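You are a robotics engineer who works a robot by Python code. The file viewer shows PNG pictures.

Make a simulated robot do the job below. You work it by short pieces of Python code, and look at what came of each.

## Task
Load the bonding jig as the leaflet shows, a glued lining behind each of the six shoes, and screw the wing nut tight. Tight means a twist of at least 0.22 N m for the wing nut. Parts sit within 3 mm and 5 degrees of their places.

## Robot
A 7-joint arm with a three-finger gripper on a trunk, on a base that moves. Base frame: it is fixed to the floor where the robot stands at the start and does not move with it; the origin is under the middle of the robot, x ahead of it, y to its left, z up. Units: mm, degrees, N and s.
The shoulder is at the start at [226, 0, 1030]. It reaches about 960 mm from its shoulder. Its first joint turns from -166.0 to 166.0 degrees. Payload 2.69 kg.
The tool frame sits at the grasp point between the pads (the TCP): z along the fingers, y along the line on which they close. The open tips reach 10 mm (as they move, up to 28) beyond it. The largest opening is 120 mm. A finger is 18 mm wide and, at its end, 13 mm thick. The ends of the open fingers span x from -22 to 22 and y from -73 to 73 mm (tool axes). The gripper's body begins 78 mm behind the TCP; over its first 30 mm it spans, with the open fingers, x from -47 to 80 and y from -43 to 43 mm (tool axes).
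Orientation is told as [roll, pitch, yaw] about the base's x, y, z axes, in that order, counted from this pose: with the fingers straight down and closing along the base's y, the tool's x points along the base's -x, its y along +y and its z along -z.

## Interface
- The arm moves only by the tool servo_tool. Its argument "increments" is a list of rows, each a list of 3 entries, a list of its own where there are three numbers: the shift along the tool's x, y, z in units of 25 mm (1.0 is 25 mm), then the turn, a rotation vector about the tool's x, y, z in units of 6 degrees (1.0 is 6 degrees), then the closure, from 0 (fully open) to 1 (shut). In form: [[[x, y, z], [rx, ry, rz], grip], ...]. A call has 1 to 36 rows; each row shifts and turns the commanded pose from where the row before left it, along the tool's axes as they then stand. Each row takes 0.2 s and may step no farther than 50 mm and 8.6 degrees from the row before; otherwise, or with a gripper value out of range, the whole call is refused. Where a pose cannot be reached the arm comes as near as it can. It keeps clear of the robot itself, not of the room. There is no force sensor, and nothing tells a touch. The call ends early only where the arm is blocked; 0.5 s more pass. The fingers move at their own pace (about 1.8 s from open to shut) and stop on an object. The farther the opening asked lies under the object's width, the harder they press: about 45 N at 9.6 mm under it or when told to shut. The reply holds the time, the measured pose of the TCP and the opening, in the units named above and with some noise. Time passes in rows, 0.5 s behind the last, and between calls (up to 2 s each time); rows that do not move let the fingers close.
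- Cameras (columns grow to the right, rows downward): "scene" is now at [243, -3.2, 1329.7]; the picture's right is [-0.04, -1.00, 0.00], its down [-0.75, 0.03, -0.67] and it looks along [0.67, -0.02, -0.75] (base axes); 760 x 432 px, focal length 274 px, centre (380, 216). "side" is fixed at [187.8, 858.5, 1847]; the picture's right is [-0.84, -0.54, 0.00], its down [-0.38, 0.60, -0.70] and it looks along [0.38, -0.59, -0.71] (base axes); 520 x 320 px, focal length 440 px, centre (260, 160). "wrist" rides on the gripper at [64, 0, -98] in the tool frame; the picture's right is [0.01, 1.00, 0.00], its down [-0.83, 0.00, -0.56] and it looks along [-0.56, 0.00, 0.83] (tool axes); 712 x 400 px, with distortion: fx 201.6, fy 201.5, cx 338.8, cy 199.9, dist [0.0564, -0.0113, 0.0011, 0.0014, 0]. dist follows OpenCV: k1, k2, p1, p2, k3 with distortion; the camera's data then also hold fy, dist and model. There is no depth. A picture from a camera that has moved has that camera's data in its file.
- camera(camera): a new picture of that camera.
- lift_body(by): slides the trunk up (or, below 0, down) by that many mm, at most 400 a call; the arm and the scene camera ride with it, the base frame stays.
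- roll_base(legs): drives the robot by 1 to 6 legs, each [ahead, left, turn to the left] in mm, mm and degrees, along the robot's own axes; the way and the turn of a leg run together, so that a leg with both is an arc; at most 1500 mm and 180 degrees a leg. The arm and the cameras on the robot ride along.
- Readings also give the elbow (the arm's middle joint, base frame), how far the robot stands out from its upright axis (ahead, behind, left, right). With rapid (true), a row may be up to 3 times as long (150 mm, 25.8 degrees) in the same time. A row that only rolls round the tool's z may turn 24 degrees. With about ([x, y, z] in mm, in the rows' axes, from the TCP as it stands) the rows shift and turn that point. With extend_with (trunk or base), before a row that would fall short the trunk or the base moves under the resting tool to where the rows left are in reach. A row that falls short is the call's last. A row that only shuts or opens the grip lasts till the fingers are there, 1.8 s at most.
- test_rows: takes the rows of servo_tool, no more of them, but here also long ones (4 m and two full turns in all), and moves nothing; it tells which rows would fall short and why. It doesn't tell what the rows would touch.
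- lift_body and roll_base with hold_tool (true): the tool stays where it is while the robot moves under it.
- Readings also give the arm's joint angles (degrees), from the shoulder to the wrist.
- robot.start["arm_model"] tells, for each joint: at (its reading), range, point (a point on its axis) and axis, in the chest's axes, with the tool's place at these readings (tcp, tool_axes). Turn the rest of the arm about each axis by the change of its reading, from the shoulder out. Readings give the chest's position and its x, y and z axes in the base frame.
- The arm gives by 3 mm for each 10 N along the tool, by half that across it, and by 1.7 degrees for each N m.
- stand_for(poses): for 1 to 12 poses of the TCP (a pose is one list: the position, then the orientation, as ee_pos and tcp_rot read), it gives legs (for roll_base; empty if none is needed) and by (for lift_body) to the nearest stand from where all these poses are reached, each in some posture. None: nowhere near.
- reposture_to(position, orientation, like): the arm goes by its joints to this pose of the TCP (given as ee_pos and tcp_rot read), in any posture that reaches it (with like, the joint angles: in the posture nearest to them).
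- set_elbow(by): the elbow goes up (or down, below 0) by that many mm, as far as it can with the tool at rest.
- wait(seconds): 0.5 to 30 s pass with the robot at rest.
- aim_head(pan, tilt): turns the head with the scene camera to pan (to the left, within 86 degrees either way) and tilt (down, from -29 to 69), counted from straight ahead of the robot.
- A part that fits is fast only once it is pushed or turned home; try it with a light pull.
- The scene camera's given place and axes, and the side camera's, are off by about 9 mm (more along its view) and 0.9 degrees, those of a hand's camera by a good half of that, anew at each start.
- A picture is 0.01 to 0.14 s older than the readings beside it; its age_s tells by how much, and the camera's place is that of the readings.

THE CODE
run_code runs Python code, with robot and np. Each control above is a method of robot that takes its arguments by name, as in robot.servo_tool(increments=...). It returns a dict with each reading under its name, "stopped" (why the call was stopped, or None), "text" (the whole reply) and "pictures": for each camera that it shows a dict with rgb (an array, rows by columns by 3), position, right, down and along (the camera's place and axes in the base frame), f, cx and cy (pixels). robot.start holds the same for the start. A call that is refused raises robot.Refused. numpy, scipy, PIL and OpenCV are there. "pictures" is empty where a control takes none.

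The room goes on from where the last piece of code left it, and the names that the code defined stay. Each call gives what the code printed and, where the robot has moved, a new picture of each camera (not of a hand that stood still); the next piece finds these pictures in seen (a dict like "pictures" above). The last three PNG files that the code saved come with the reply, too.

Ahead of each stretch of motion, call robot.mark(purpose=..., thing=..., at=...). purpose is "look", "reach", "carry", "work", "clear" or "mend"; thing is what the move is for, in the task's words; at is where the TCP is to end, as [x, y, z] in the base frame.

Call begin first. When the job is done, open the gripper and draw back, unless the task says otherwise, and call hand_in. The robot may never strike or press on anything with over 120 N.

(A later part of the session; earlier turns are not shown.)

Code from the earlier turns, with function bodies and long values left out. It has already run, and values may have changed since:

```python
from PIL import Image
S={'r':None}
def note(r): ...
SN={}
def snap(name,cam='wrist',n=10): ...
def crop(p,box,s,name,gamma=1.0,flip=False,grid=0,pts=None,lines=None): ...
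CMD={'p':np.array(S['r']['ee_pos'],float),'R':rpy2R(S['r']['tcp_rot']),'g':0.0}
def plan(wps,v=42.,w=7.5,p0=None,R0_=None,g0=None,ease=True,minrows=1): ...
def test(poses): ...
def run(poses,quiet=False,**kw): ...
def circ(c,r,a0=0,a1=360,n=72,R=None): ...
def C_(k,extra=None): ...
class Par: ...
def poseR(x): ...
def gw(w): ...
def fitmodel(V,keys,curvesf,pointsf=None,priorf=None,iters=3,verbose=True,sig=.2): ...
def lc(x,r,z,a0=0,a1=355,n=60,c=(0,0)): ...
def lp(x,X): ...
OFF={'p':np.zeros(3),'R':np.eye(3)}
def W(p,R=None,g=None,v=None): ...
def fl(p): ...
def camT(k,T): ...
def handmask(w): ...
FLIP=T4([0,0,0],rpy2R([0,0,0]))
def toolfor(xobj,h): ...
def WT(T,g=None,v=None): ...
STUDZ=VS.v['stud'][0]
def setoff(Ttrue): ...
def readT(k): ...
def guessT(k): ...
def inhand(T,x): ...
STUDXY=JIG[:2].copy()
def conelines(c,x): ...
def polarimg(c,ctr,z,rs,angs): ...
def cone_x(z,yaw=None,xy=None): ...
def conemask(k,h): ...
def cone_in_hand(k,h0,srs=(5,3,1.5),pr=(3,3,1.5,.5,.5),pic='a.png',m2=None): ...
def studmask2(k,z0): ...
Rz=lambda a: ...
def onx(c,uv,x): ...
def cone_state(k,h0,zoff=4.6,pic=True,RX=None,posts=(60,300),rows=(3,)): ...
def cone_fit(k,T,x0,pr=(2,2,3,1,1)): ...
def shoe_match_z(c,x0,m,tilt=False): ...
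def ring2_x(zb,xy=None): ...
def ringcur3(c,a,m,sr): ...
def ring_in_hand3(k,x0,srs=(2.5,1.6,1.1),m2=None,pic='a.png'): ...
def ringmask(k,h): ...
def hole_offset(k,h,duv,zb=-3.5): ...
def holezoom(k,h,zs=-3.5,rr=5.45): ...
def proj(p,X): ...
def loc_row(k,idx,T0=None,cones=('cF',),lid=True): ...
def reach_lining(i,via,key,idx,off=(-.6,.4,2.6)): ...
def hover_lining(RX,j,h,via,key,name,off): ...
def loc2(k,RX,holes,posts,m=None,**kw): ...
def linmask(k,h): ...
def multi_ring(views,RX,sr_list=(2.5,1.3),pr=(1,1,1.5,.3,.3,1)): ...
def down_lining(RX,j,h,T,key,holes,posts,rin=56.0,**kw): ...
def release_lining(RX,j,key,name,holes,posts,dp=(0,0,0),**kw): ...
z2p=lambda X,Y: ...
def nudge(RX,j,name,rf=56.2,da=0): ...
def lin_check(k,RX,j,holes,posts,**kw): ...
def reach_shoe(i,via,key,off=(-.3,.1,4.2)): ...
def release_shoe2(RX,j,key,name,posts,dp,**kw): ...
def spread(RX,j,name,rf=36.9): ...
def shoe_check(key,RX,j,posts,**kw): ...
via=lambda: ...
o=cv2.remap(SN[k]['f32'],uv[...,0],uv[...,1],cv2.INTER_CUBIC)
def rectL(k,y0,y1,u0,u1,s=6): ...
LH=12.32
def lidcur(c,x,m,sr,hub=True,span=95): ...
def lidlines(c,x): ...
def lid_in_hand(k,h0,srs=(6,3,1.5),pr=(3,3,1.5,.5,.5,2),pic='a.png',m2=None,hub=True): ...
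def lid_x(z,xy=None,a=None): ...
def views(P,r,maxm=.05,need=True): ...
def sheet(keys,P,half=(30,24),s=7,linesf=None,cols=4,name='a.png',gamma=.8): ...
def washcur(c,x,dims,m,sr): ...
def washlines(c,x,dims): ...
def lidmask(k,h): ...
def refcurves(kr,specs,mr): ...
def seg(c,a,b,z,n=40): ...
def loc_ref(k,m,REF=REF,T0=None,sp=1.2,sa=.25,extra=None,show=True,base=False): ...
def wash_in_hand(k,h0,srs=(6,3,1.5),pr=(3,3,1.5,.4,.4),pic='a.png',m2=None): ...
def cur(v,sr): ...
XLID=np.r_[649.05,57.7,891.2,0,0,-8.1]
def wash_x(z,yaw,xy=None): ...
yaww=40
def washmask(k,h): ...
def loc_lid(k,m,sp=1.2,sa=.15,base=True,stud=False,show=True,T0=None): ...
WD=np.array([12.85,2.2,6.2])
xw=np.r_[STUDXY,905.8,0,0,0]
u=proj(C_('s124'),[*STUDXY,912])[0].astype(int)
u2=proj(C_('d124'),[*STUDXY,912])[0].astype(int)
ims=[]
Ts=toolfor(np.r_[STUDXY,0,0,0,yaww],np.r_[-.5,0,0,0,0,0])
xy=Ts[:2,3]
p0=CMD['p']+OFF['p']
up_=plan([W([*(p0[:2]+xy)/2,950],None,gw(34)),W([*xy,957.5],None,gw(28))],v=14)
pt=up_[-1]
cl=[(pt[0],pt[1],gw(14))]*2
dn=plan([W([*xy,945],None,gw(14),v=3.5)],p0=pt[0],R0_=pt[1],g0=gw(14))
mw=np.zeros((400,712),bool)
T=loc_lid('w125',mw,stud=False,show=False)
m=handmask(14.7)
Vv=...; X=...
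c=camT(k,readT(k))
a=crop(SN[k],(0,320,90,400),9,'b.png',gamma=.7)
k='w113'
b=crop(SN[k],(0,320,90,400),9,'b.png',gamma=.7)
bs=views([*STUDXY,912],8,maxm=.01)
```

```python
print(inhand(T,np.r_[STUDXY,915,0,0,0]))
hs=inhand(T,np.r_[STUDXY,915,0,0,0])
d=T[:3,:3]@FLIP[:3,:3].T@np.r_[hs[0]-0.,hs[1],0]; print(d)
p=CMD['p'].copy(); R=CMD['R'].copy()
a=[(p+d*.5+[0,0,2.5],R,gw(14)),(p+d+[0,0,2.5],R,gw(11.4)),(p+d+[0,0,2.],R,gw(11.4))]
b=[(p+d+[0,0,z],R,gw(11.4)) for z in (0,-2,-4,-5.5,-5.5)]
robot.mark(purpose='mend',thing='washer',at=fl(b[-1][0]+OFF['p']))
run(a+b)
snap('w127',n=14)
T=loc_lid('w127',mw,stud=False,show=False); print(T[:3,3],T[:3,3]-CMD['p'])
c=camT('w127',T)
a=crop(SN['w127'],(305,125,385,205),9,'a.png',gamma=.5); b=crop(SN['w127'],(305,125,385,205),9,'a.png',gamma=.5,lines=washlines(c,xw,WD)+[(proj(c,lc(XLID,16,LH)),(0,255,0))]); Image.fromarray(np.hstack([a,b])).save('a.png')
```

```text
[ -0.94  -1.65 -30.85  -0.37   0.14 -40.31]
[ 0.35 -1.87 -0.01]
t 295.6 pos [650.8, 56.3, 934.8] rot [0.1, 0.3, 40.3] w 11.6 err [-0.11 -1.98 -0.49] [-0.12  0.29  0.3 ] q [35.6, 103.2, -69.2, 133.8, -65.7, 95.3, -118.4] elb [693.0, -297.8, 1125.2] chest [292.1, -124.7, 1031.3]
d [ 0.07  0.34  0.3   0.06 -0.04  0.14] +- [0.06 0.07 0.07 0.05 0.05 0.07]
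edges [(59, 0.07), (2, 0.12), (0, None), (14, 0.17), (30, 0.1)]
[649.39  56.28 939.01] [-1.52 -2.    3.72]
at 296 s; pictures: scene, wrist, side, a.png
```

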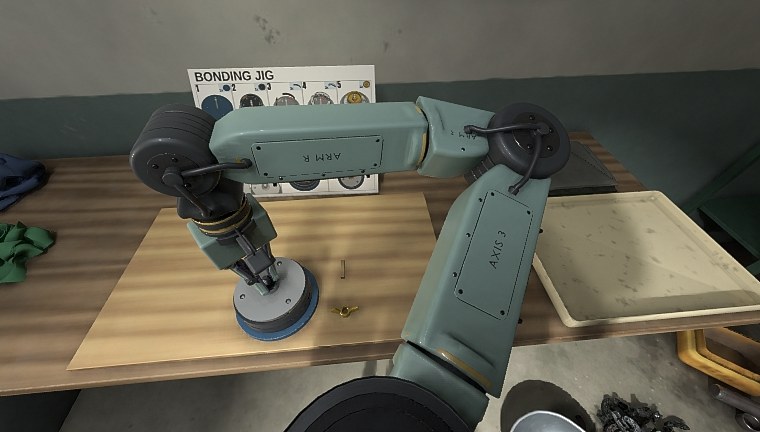

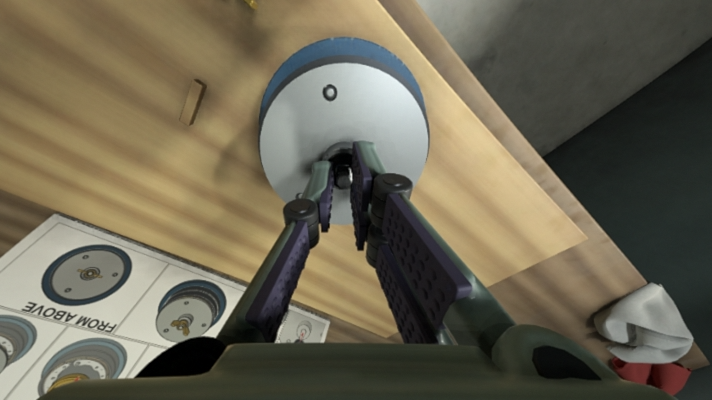

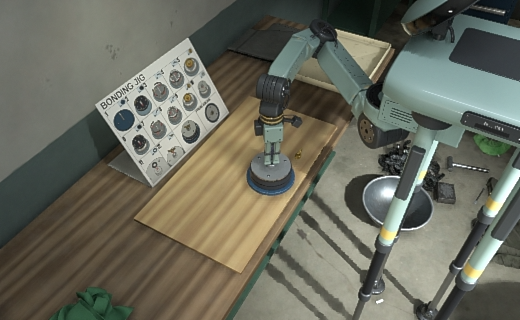

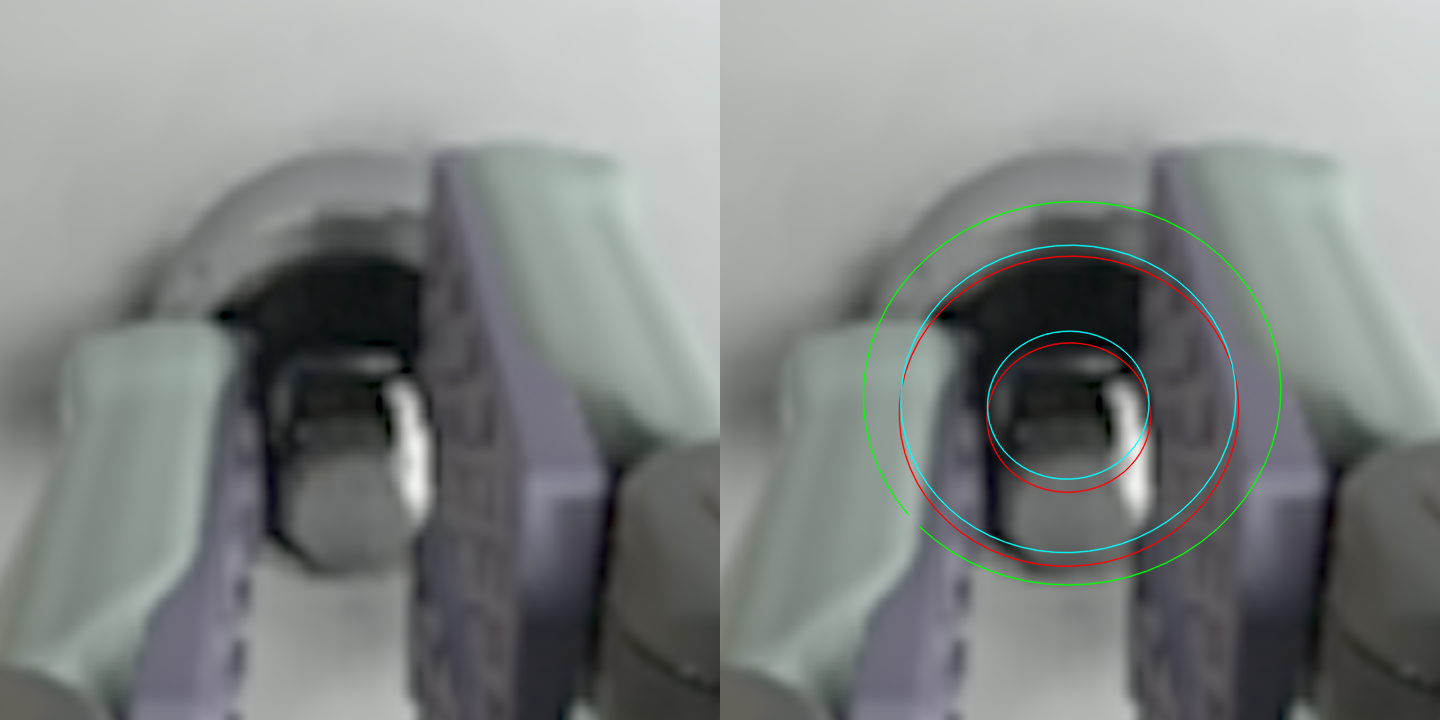

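```python
bn=views([625,-75,843],26,maxm=.02); print(bn)
keys=[k for _,k in bn]
sheet(keys[::max(1,len(keys)//12)][:12],[625,-75,843],half=(50,40),s=4,cols=4,gamma=.7)
```

```text
[(7665, 'w52'), (7510, 'w53'), (7365, 'w31'), (7313, 'w30'), (7150, 'w51'), (6535, 'w29'), (5049, 'w58'), (4991, 'w62'), (4928, 'w60'), (4897, 'w61'), (4886, 'w59'), (4720, 'w63'), (2895, 'w57'), (2697, 'w56'), (2328, 'w77'), (2179, 'w76'), (2147, 'w75'), (1992, 'w93'), (1984, 'w92'), (1972, 'w74'), (1861, 'w91'), (1750, 'w90')]
at 296 s; pictures: a.png
```

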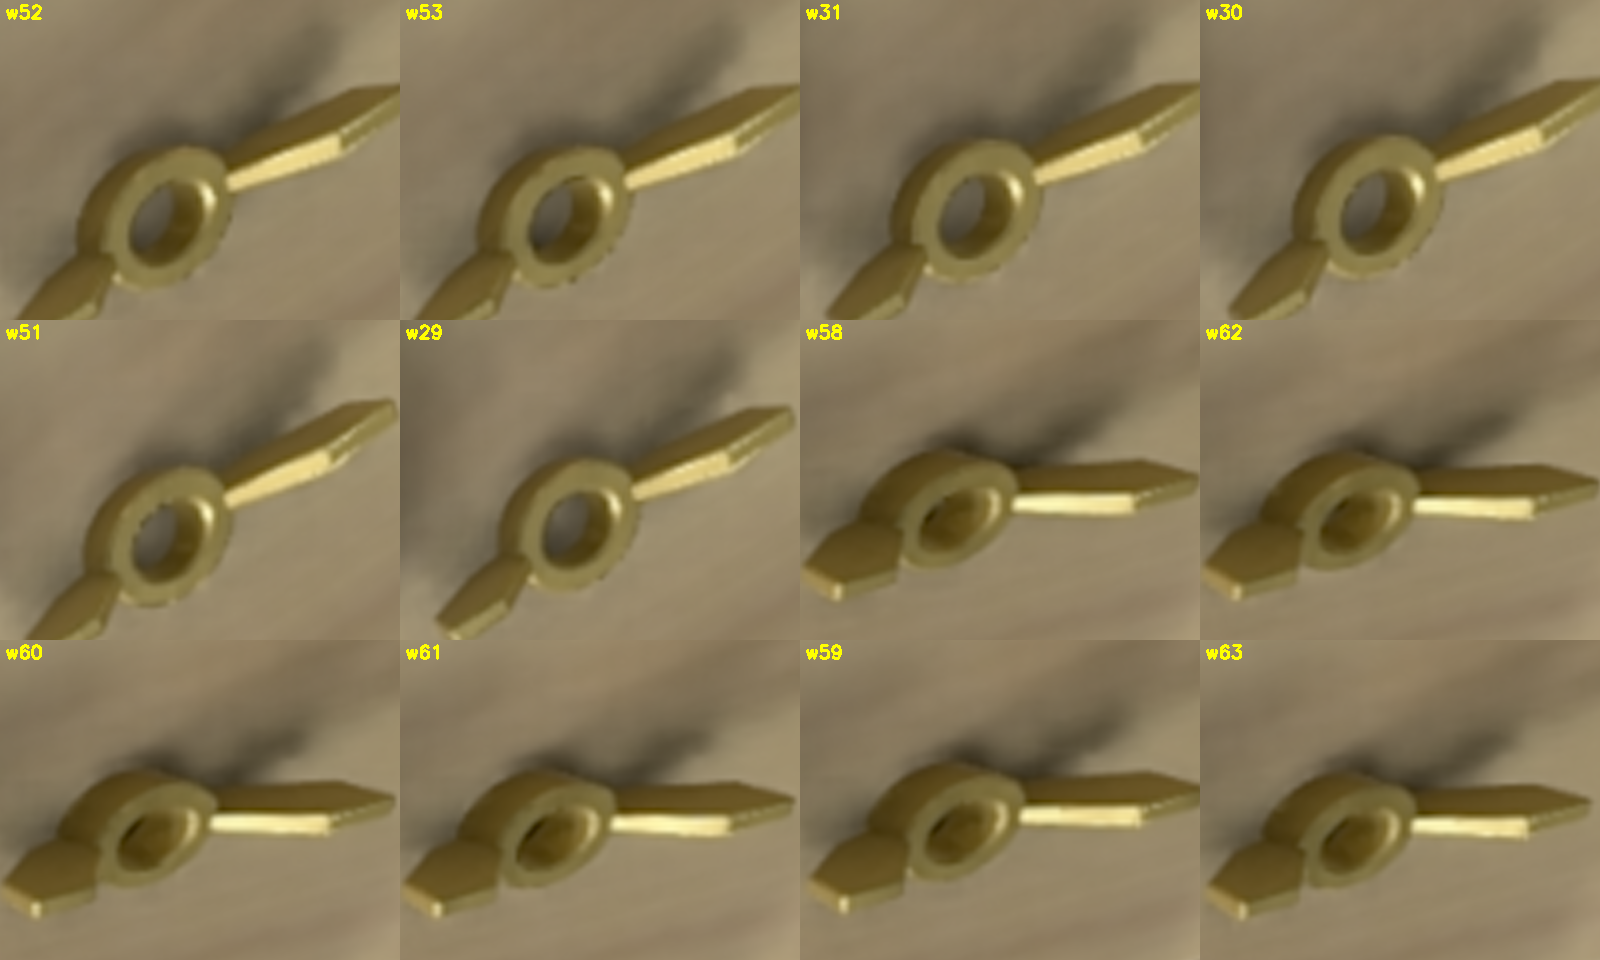

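```python
for k,nm in (('w52','a.png'),('w58','b.png'),('w77','c.png')):
    c=camT(k,SN[k]['T']); u=proj(c,[625,-75,845])[0].astype(int); print(k,c['position'],u)
    hw=(70,50) if k!='w77' else (45,35)
    crop(SN[k],(u[0]-hw[0],u[1]-hw[1],u[0]+hw[0],u[1]+hw[1]),10 if k!='w77' else 15,nm,gamma=.7,grid=10)
```

```text
w52 [675.22 -11.07 987.99] [476  71]
w58 [705.62  41.92 986.81] [541 132]
w77 [627.32 138.17 998.99] [130 201]
at 296 s; pictures: a.png, b.png, c.png
```

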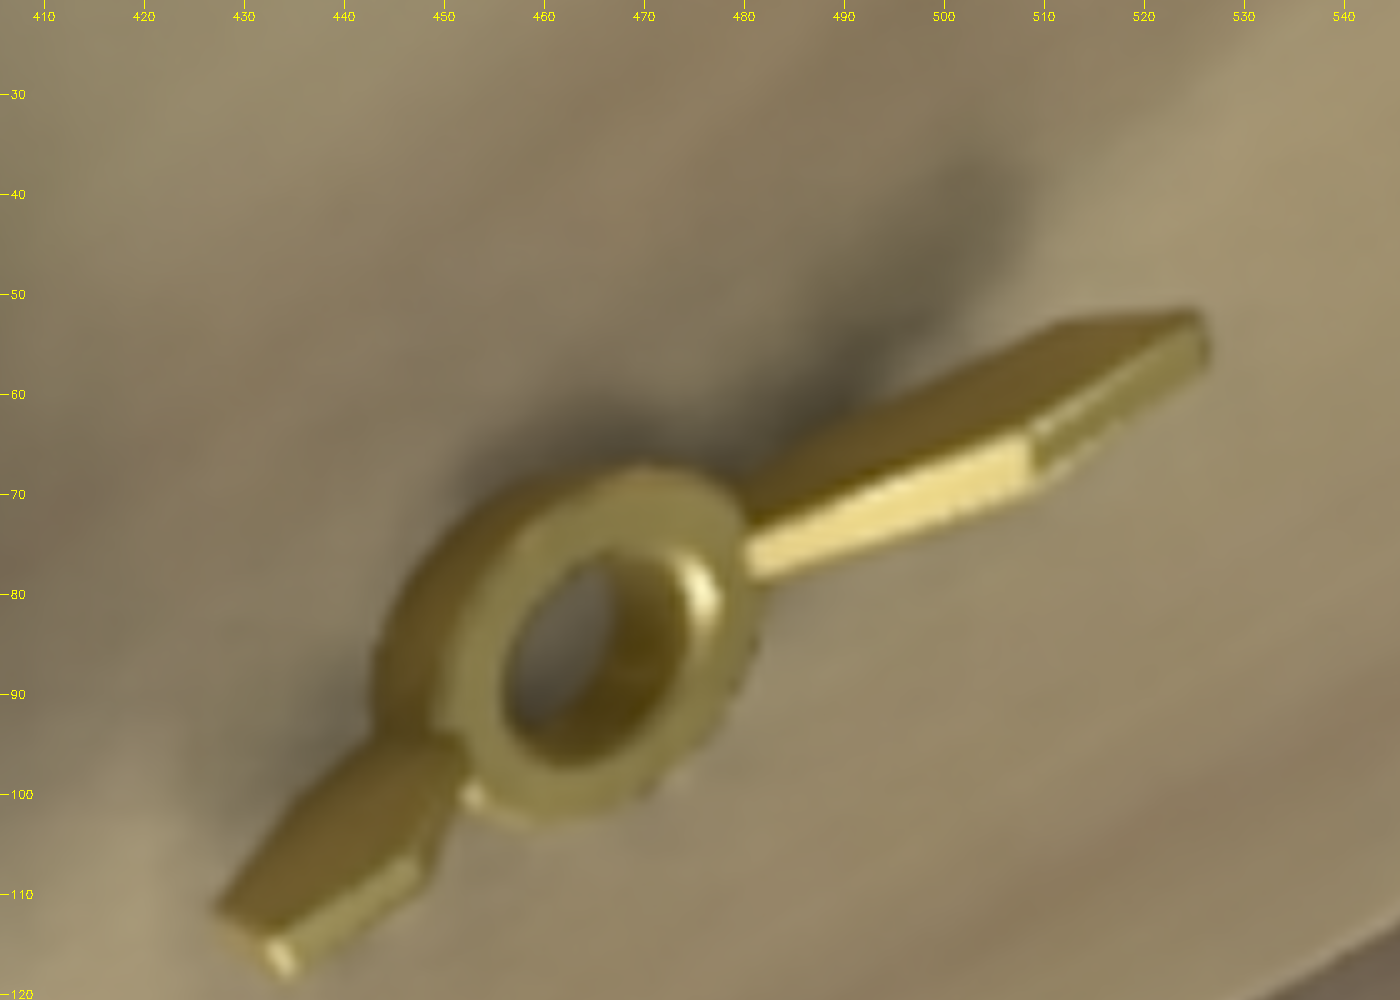

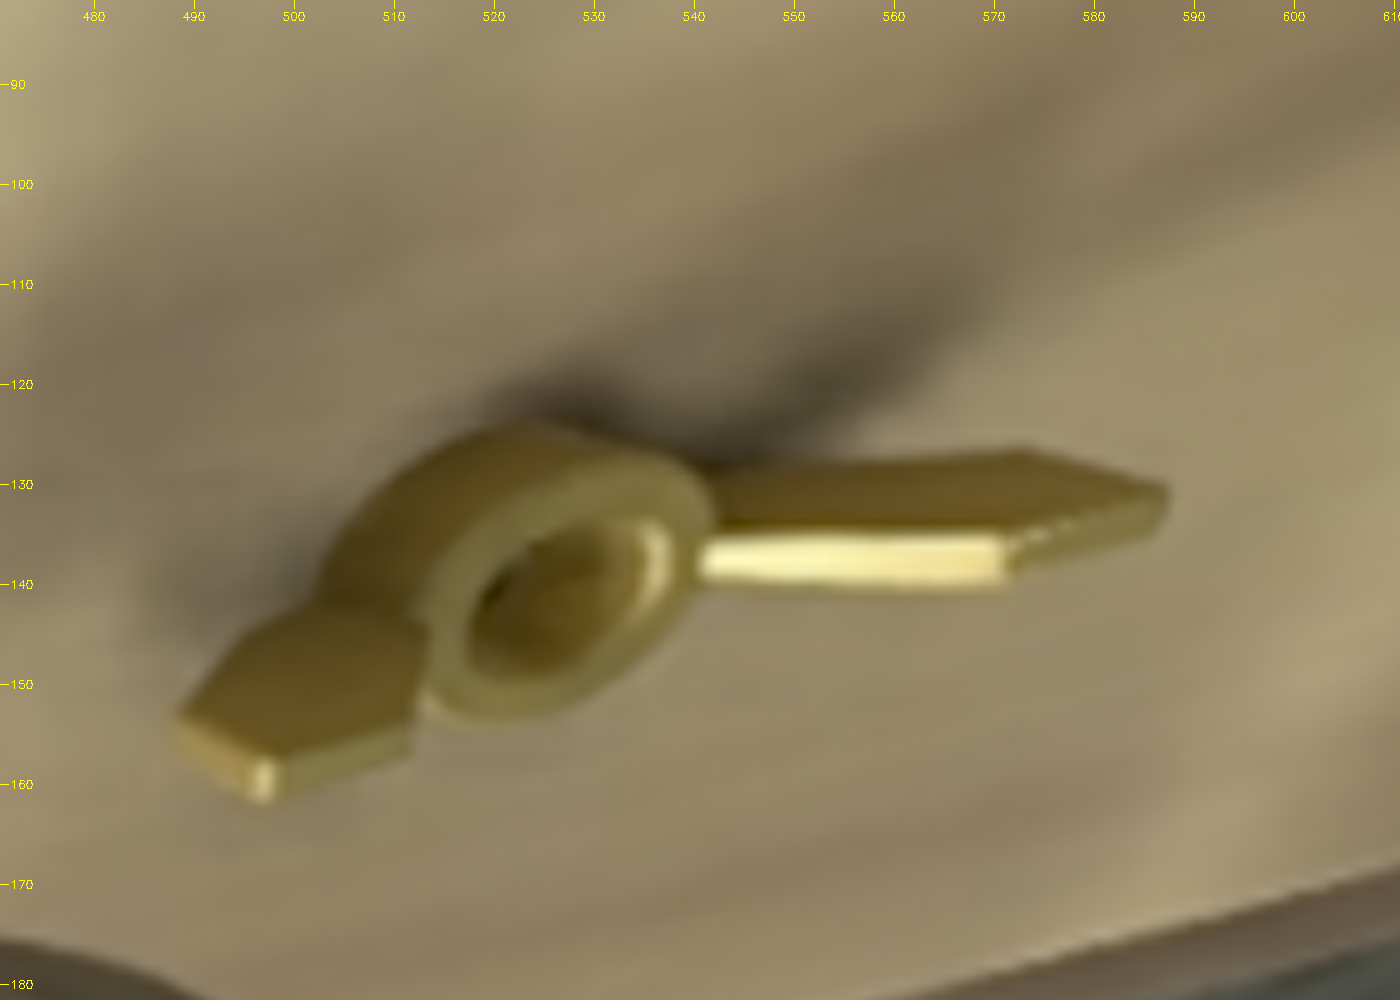

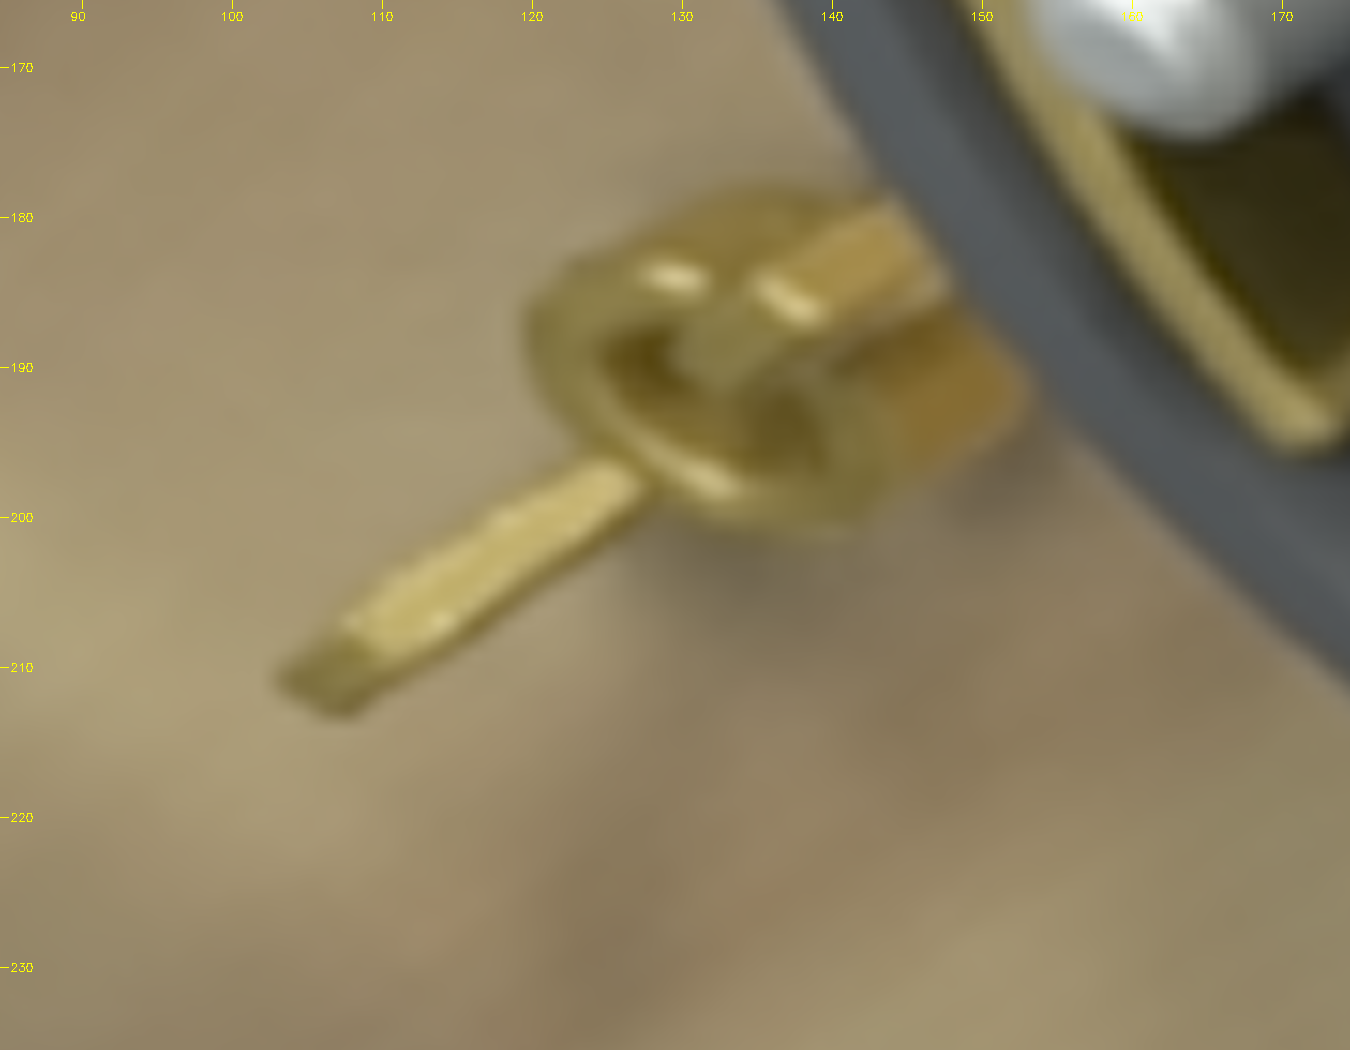

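```python
# nut frame: origin at bottom centre, x along the wings
def nutcur(c,x,D,m,sr,wings=True,hole=True,bottom=True):
    R_,H,r_,t,r1,z1,r2,z2,r3,z3=D; cp=poseR(x).T@(c['position']-x[:3]); a=np.degrees(np.arctan2(-cp[1],-cp[0])); kw=dict(mask=m,srch=sr); k2=dict(mask=m,srch=min(sr,1.8))
    def arcs(r,z,a0,a1,n,cut=28):
        an=np.linspace(a0,a1,n); ok=np.abs(((an+90)%180)-90)>cut; out=[]
        for g in np.split(np.arange(n),np.where(np.diff(ok.astype(int))!=0)[0]+1):
            if ok[g[0]] and len(g)>2: out.append(lc(x,r,z,an[g[0]],an[g[-1]],len(g)))
        return out
    return R_,H,r_,a,arcs,kw,k2
def nutlines(c,x,D):
    R_,H,r_,t,r1,z1,r2,z2,r3,z3=D; L=[(proj(c,lc(x,R_,H,0,360)),(255,0,0)),(proj(c,lc(x,r_,H,0,360)),(255,0,0)),(proj(c,lc(x,R_,0,0,360)),(0,255,255))]
    for s in (1,-1):
        for y in (t/2,-t/2): L.append((proj(c,lp(x,[[s*r,y,z] for r,z in ((R_-.3,2),(r1,z1),(r2,z2),(r3,z3),(R_-1,H))])),(0,255,0)))
    return L
PT={'w52':[(-1,3,1,508.6,63.8),(-1,3,-1,509.4,69.3),(-1,2,1,525.6,51.4),(-1,2,-1,526.8,56.8),(-1,1,1,511.4,52.8),(1,2,1,432.8,114.6),(1,2,-1,435,118.6),(1,1,1,427,111),(1,3,1,446.4,106),(1,3,-1,448.4,109.6)],
    'w58':[(-1,3,1,571,135.3),(-1,3,-1,571,140.4),(-1,2,1,587.4,130),(-1,2,-1,586.6,134.6),(-1,1,1,573,126.3),(1,2,1,497.4,157.3),(1,2,-1,497.4,161.8),(1,1,1,488.4,152.6),(1,3,1,512,153.8),(1,3,-1,511.8,157.6)],
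    'w77':[(-1,2,1,103,211),(-1,2,-1,107.5,213.3),(1,2,1,135.3,184.3),(1,2,-1,139,186.7)]}
cs={k:camT(k,SN[k]['T']) for k in PT}
Vn=Par(p=np.array([626,-69,90.]),D=np.array([9.5,11,5.5,3,26,12,28,22,20,22.]))
XNf=lambda v:np.r_[v['p'][:2],832.6,0,0,v['p'][2]]
def pts(v):
    D=v['D']; o=[]
    for k in PT:
        for s,i,f,uu,vv in PT[k]: o.append((cs[k],lp(XNf(v),[s*D[2+2*i],-f*D[3]/2,D[3+2*i]]),(uu,vv),.5 if k!='w77' else 1.))
    return o
fitmodel(Vn,['p','D'],lambda v:[],pts,lambda v:(v['D'][:3]-[9.5,11,5.5])/2,iters=1)
def cur(v,sr):
    o=[]; x=XNf(v); D=v['D']
    for k in ('w52','w58'):
        kw=dict(srch=sr); c=cs[k]
        o+=[(c,lc(x,D[0],D[1],35,145,16),kw),(c,lc(x,D[0],0,-80,-25,12),kw),(c,lc(x,D[0],D[1],-140,-40,16),kw),(c,lc(x,D[2],D[1],-90,40,16),dict(srch=min(sr,2)))]
    return o
for sr in (4,2.5,1.5): fitmodel(Vn,['p','D'],lambda v:cur(v,sr),pts,None,iters=2,verbose=sr<2)
XN=XNf(Vn.v); ND=Vn.v['D'].copy()
sheet(['w52','w58','w77','w29','w57','w93'],[626,-69,845],half=(65,45),s=5,cols=3,gamma=.7,linesf=lambda c:nutlines(c,XN,ND))
```

```text
p [621.07 -67.91  92.33] +- [ 626729.31  986349.61 1806600.49]
D [ 9.5  11.    5.5   0.91 28.39  7.86 24.42 21.08 16.79 22.87] +- [      2.         2.         2.    175802.62 8294984.38 9646161.19 1164455.37  180076.85 4505739.87 7597964.25]
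edges []
pts [[0.3, 1.0], [-0.1, -2.8], [-2.5, 2.4], [-3.4, -1.3], [2.2, -3.4], [-1.8, 0.7], [-3.5, -2.1], [-9.2, 4.0], [-1.7, 1.5], [-3.2, -0.8], [2.0, 1.5], [1.6, -2.2], [-2.2, 1.5], [-1.8, -1.7], [-0.6, -2.4], [-1.8, 0.9], [-1.9, -2.5], [-10.6, 0.6], [-1.5, 1.5], [-1.4, -1.1], [3.8, 2.1], [-1.9, -0.9], [4.6, 2.7], [-0.3, -0.5]]
p [620.28 -69.04  92.92] +- [0.05 0.04 0.24]
D [ 9.36  9.77  5.64  2.9  24.32 11.3  24.44 21.22 16.19 21.65] +- [0.04 0.1  0.05 0.18 0.17 0.34 0.1  0.17 0.1  0.18]
edges [(16, 0.28), (12, 0.08), (16, 0.15), (16, 0.08), (16, 0.23), (12, 0.02), (16, 0.2), (16, 0.36)]
pts [[-0.4, -0.3], [-0.0, -0.6], [-0.0, -0.0], [-0.2, 0.0], [0.3, -0.4], [-0.0, -0.3], [-0.4, -0.3], [0.1, 0.1], [0.3, -0.7], [-0.0, -0.2], [1.1, 0.2], [0.0, -0.6], [0.5, 0.3], [-0.1, 0.1], [-0.9, -0.0], [0.1, 0.5], [-0.1, -0.2], [0.1, -0.1], [0.1, -0.0], [-0.1, 0.0], [3.4, 3.0], [-4.8, -1.5], [3.6, 3.3], [-3.9, -1.7]]
at 296 s; pictures: a.png
```

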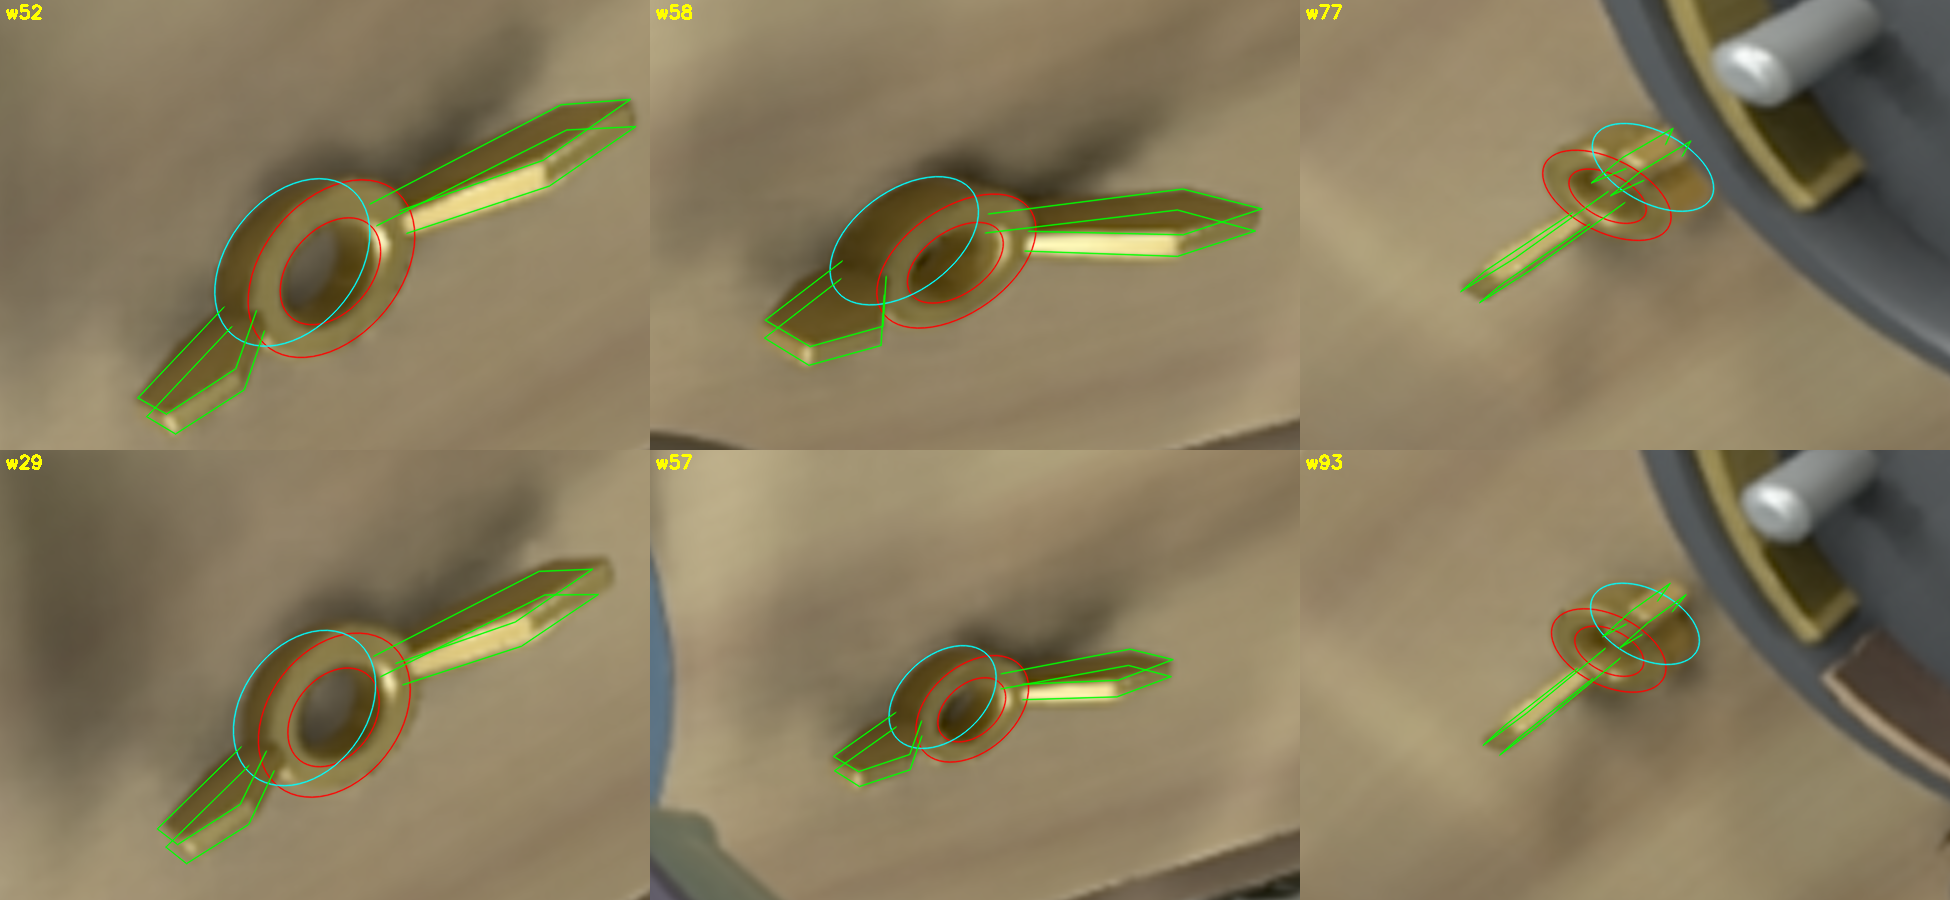

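```python
am=robot.start['arm_model']; print([j['range'] for j in am['joints']] if 'joints' in am else am)
g=float(CMD['g'])
r=robot.test_rows(increments=[[[0,0,0],[0,0,-1],g]]*20); print(r['text'])
r=robot.test_rows(increments=[[[0,0,0],[0,0,4],g]]*11+[[[0,0,0],[0,0,1],g]]*15); print(r['text'])
OFF['p']=np.array([.2,-.8,3.9]); OFF['R']=np.eye(3)
yawn=XN[5]-180
Tn=toolfor(np.r_[XN[:3],0,0,yawn],np.r_[1.1,.5,-35.5,0,0,0]); print(Tn[:3,3])
p0=T[:3,3]; pc=CMD['p']+OFF['p']
wps=[W([*pc[:2],944],None,gw(17)),W([*pc[:2],958],[0,0,36],gw(22)),W([640,0,961],[0,0,-8],gw(34)),W([622,-62,925],[0,0,-62],gw(36)),W([*Tn[:2,3],892],[0,0,yawn],gw(36)),WT(Tn,gw(36),v=10)]
psN=plan(wps,w=8.2); test(psN)
```

```text
{'at': [7.9, 103.73, -52.67, 122.72, -56.15, 111.53, -53.84], 'range': [[-164.0, 164.0], [-66.0, 124.0], [-147.0, 147.0], [2.0, 147.0], [-164.0, 164.0], [-115.0, 115.0], [-172.0, 172.0]], 'point': [[100.0, 0.0, 100.0], [100.0, 0.0, 0.0], [203.9, -14.4, 25.6], [445.2, -19.6, 106.2], [410.0, 78.4, 166.8], [275.8, 262.4, 256.7], [275.8, 262.4, 186.7]], 'axis': [[0.0, 0.0, -1.0], [-0.1375, -0.9905, 0.0], [0.9622, -0.1336, 0.2373], [-0.2703, -0.5747, 0.7724], [-0.5481, 0.7514, 0.3673], [-0.8079, -0.5893, 0.0], [-0.0003, 0.0003, -1.0]], 'slides': [False, False, False, False, False, False, False], 'tcp': [275.8, 262.4, 21.3], 'tool_axes': [[-1.0, 0.0009, 0.0003], [0.0009, 1.0, 0.0003], [-0.0003, 0.0003, -1.0]]}
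would fall short: row 11, 12, 13, 14, 15, 16, 17, 18, 19, 20 (row 11: joint 6, 7 at its end (1 is at the shoulder); short by 1.0 mm and 4.0 degrees; another posture of the arm reaches the last pose; with extend_with the robot looks for a place from which the rows are in reach)
would fall short: row 18, 19, 20, 21, 22, 23, 24, 25, 26 (row 18: joint 2, 7 at its end (1 is at the shoulder); short by 1.0 mm and 4.0 degrees; another posture of the arm reaches the last pose; with extend_with the robot looks for a place from which the rows are in reach)
[619.73 -67.96 868.1 ]
21 rows: would fall short: row 15, 16, 17, 18, 19 (row 15: joint 4 at its end (1 is at the shoulder); short by 10.0 mm and 7.0 degrees; the last pose is in reach with the trunk moved by -100.0 mm; with extend_with the robot looks for a place from which the rows are in reach)
at 296 s; pictures: scene, wrist, side
```

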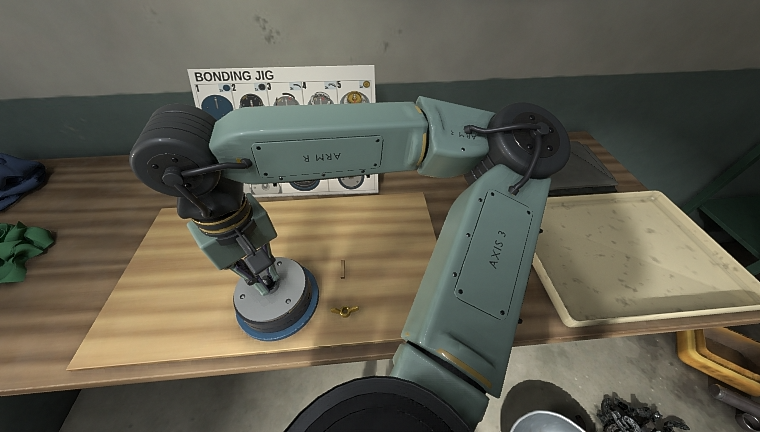

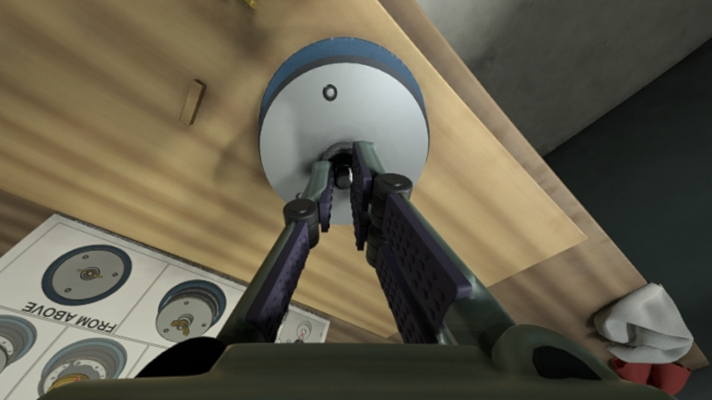

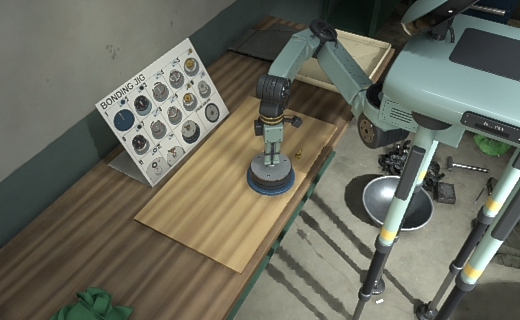

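```python
print(S['r']['text'])
ph=np.r_[Tn[:2,3],965.]
wps=[W([*pc[:2],944],None,gw(17)),W([*pc[:2],958],[0,0,36],gw(22)),W([pc[0]-5,pc[1]-25,964],[0,0,12],gw(30)),W(ph,[0,0,yawn],gw(36))]
psN=plan(wps,w=8.2); r=test(psN)
```

```text
time_s: 295.6
ee_pos: [650.8, 56.3, 934.8]
tcp_rot: [0.1, 0.3, 40.3]
width: 11.6
joint angles: [35.6, 103.2, -69.2, 133.8, -65.7, 95.3, -118.4]
elbow: [693.0, -297.8, 1125.2]
joints allow a turn about the tool's z of: [300.0, -60.0]
trunk travel left (down, up): [-607.0, 6.0]
robot x, y, heading: [162.9, -123.0, -0.2]
stands out: [598.0, 306.0, 306.0, 306.0]
chest position: [292.1, -124.7, 1031.3]
chest axes: [[1.0, 0.0016, 0.0], [-0.0016, 1.0, 0.0001], [0.0, -0.0001, 1.0]]
head pan, tilt: [-2.1, 48.2]
18 rows: every row is in reach
at 296 s; pictures: scene, wrist, side
```

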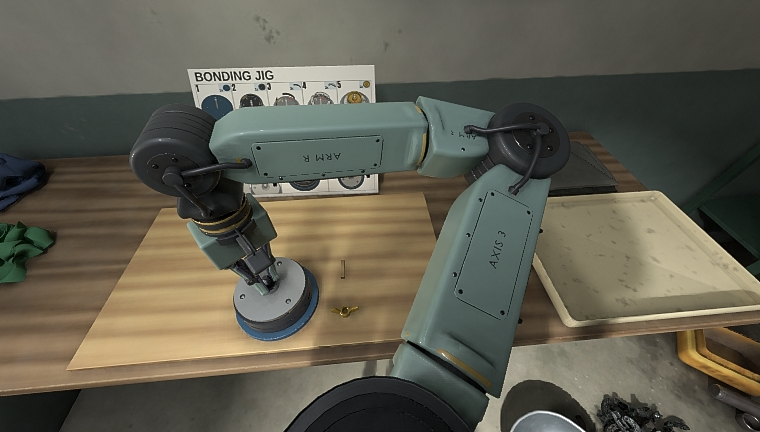

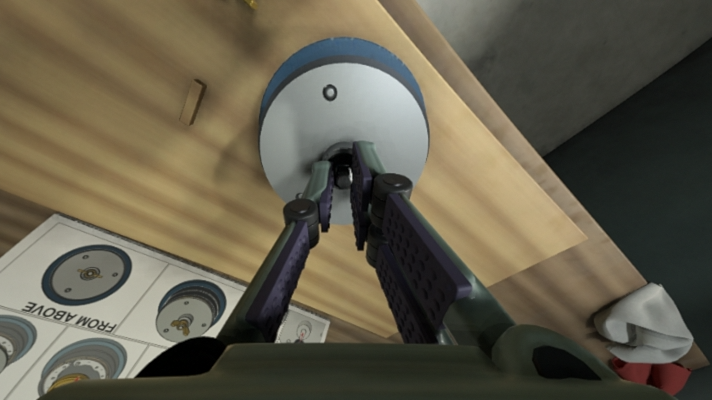

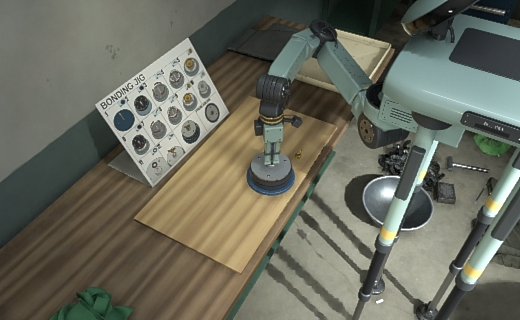

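```python
robot.mark(purpose='reach',thing='wing nut',at=fl(Tn[:3,3]))
run(psN)
snap('w128')
Tg=guessT('w128'); c=camT('w128',Tg); print(Tg[:3,3])
u=proj(c,XN[:3])[0].astype(int)
crop(SN['w128'],(u[0]-50,u[1]-45,u[0]+50,u[1]+45),9,'a.png',gamma=.7,lines=nutlines(c,XN,ND))
```

```text
t 299.9 pos [620.5, -67.3, 961.8] rot [0.0, 0.1, -86.9] w 35.6 err [ 0.97 -0.14  0.7 ] [0.1  0.01 0.18] q [68.8, 110.6, -58.1, 144.1, -52.5, 90.2, -11.5] elb [543.4, -418.0, 1172.1] chest [292.2, -124.5, 1028.7]
[620.22 -67.04 964.99]
at 300 s; pictures: scene, wrist, side, a.png
```

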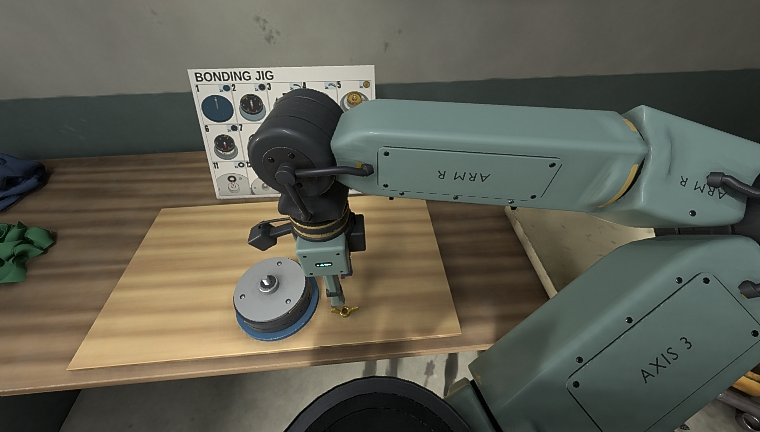

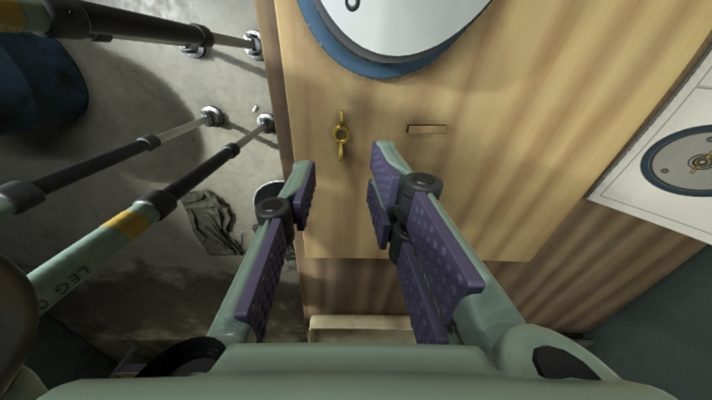

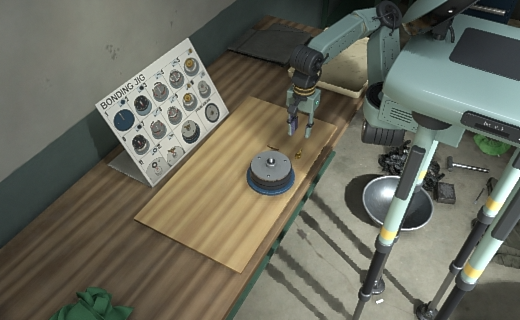

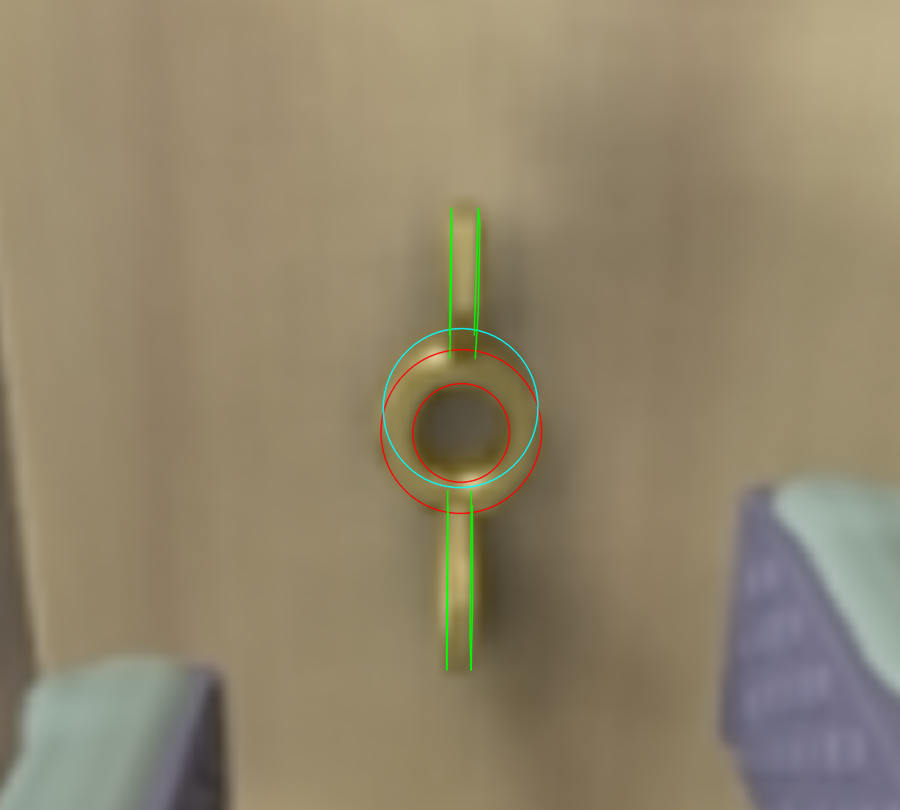

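```python
r=note(robot.lift_body(by=-92)); print(r['text'])
CMD['p']=CMD['p']+[0,0,-92]
snap('w129')
def nutcur(c,x,D,m,sr,bottom=True,hole=True,wings=True,top=True):
    R_,H,r_,t,r1,z1,r2,z2,r3,z3=D; cp=poseR(x).T@(c['position']-x[:3]); a=np.degrees(np.arctan2(-cp[1],-cp[0])); kw=dict(mask=m,srch=sr,minmag=2); k2=dict(mask=m,srch=min(sr,1.8),minmag=2)
    def arcs(r,z,a0,a1,n,cut):
        an=np.linspace(a0,a1,n); ok=np.abs(((an+90)%180)-90)>cut; out=[]
        for g in np.split(np.arange(n),np.where(np.diff(ok.astype(int))!=0)[0]+1):
            if ok[g[0]] and len(g)>2: out.append(lc(x,r,z,an[g[0]],an[g[-1]],len(g)))
        return out
    return o
Tg=guessT('w129'); print(Tg[:3,3]); c=camT('w129',Tg); h0=inhand(Tg,np.r_[XN[:3],0,0,yawn]); print(h0)
crop(SN['w129'],(285,110,405,230),9,'a.png',gamma=.7,lines=nutlines(c,XN,ND),grid=10)
```

```text
time_s: 301.7
ee_pos: [620.2, -68.8, 870.5]
tcp_rot: [0.0, 0.1, -86.8]
width: 35.6
joint angles: [68.6, 110.3, -58.2, 144.3, -52.8, 90.3, -11.3]
elbow: [540.4, -421.5, 1082.5]
trunk travel left (down, up): [-515.0, 98.0]
robot x, y, heading: [162.9, -122.9, -0.2]
stands out: [498.0, 306.0, 306.0, 362.0]
chest position: [292.3, -124.1, 940.7]
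chest axes: [[1.0, 0.0016, 0.0001], [-0.0016, 1.0, 0.0], [-0.0001, 0.0, 1.0]]
head pan, tilt: [-2.1, 48.2]
[620.15 -67.69 873.4 ]
[  1.36   0.14 -40.8    0.1   -0.02  -0.13]
at 302 s; pictures: scene, wrist, side, a.png
```

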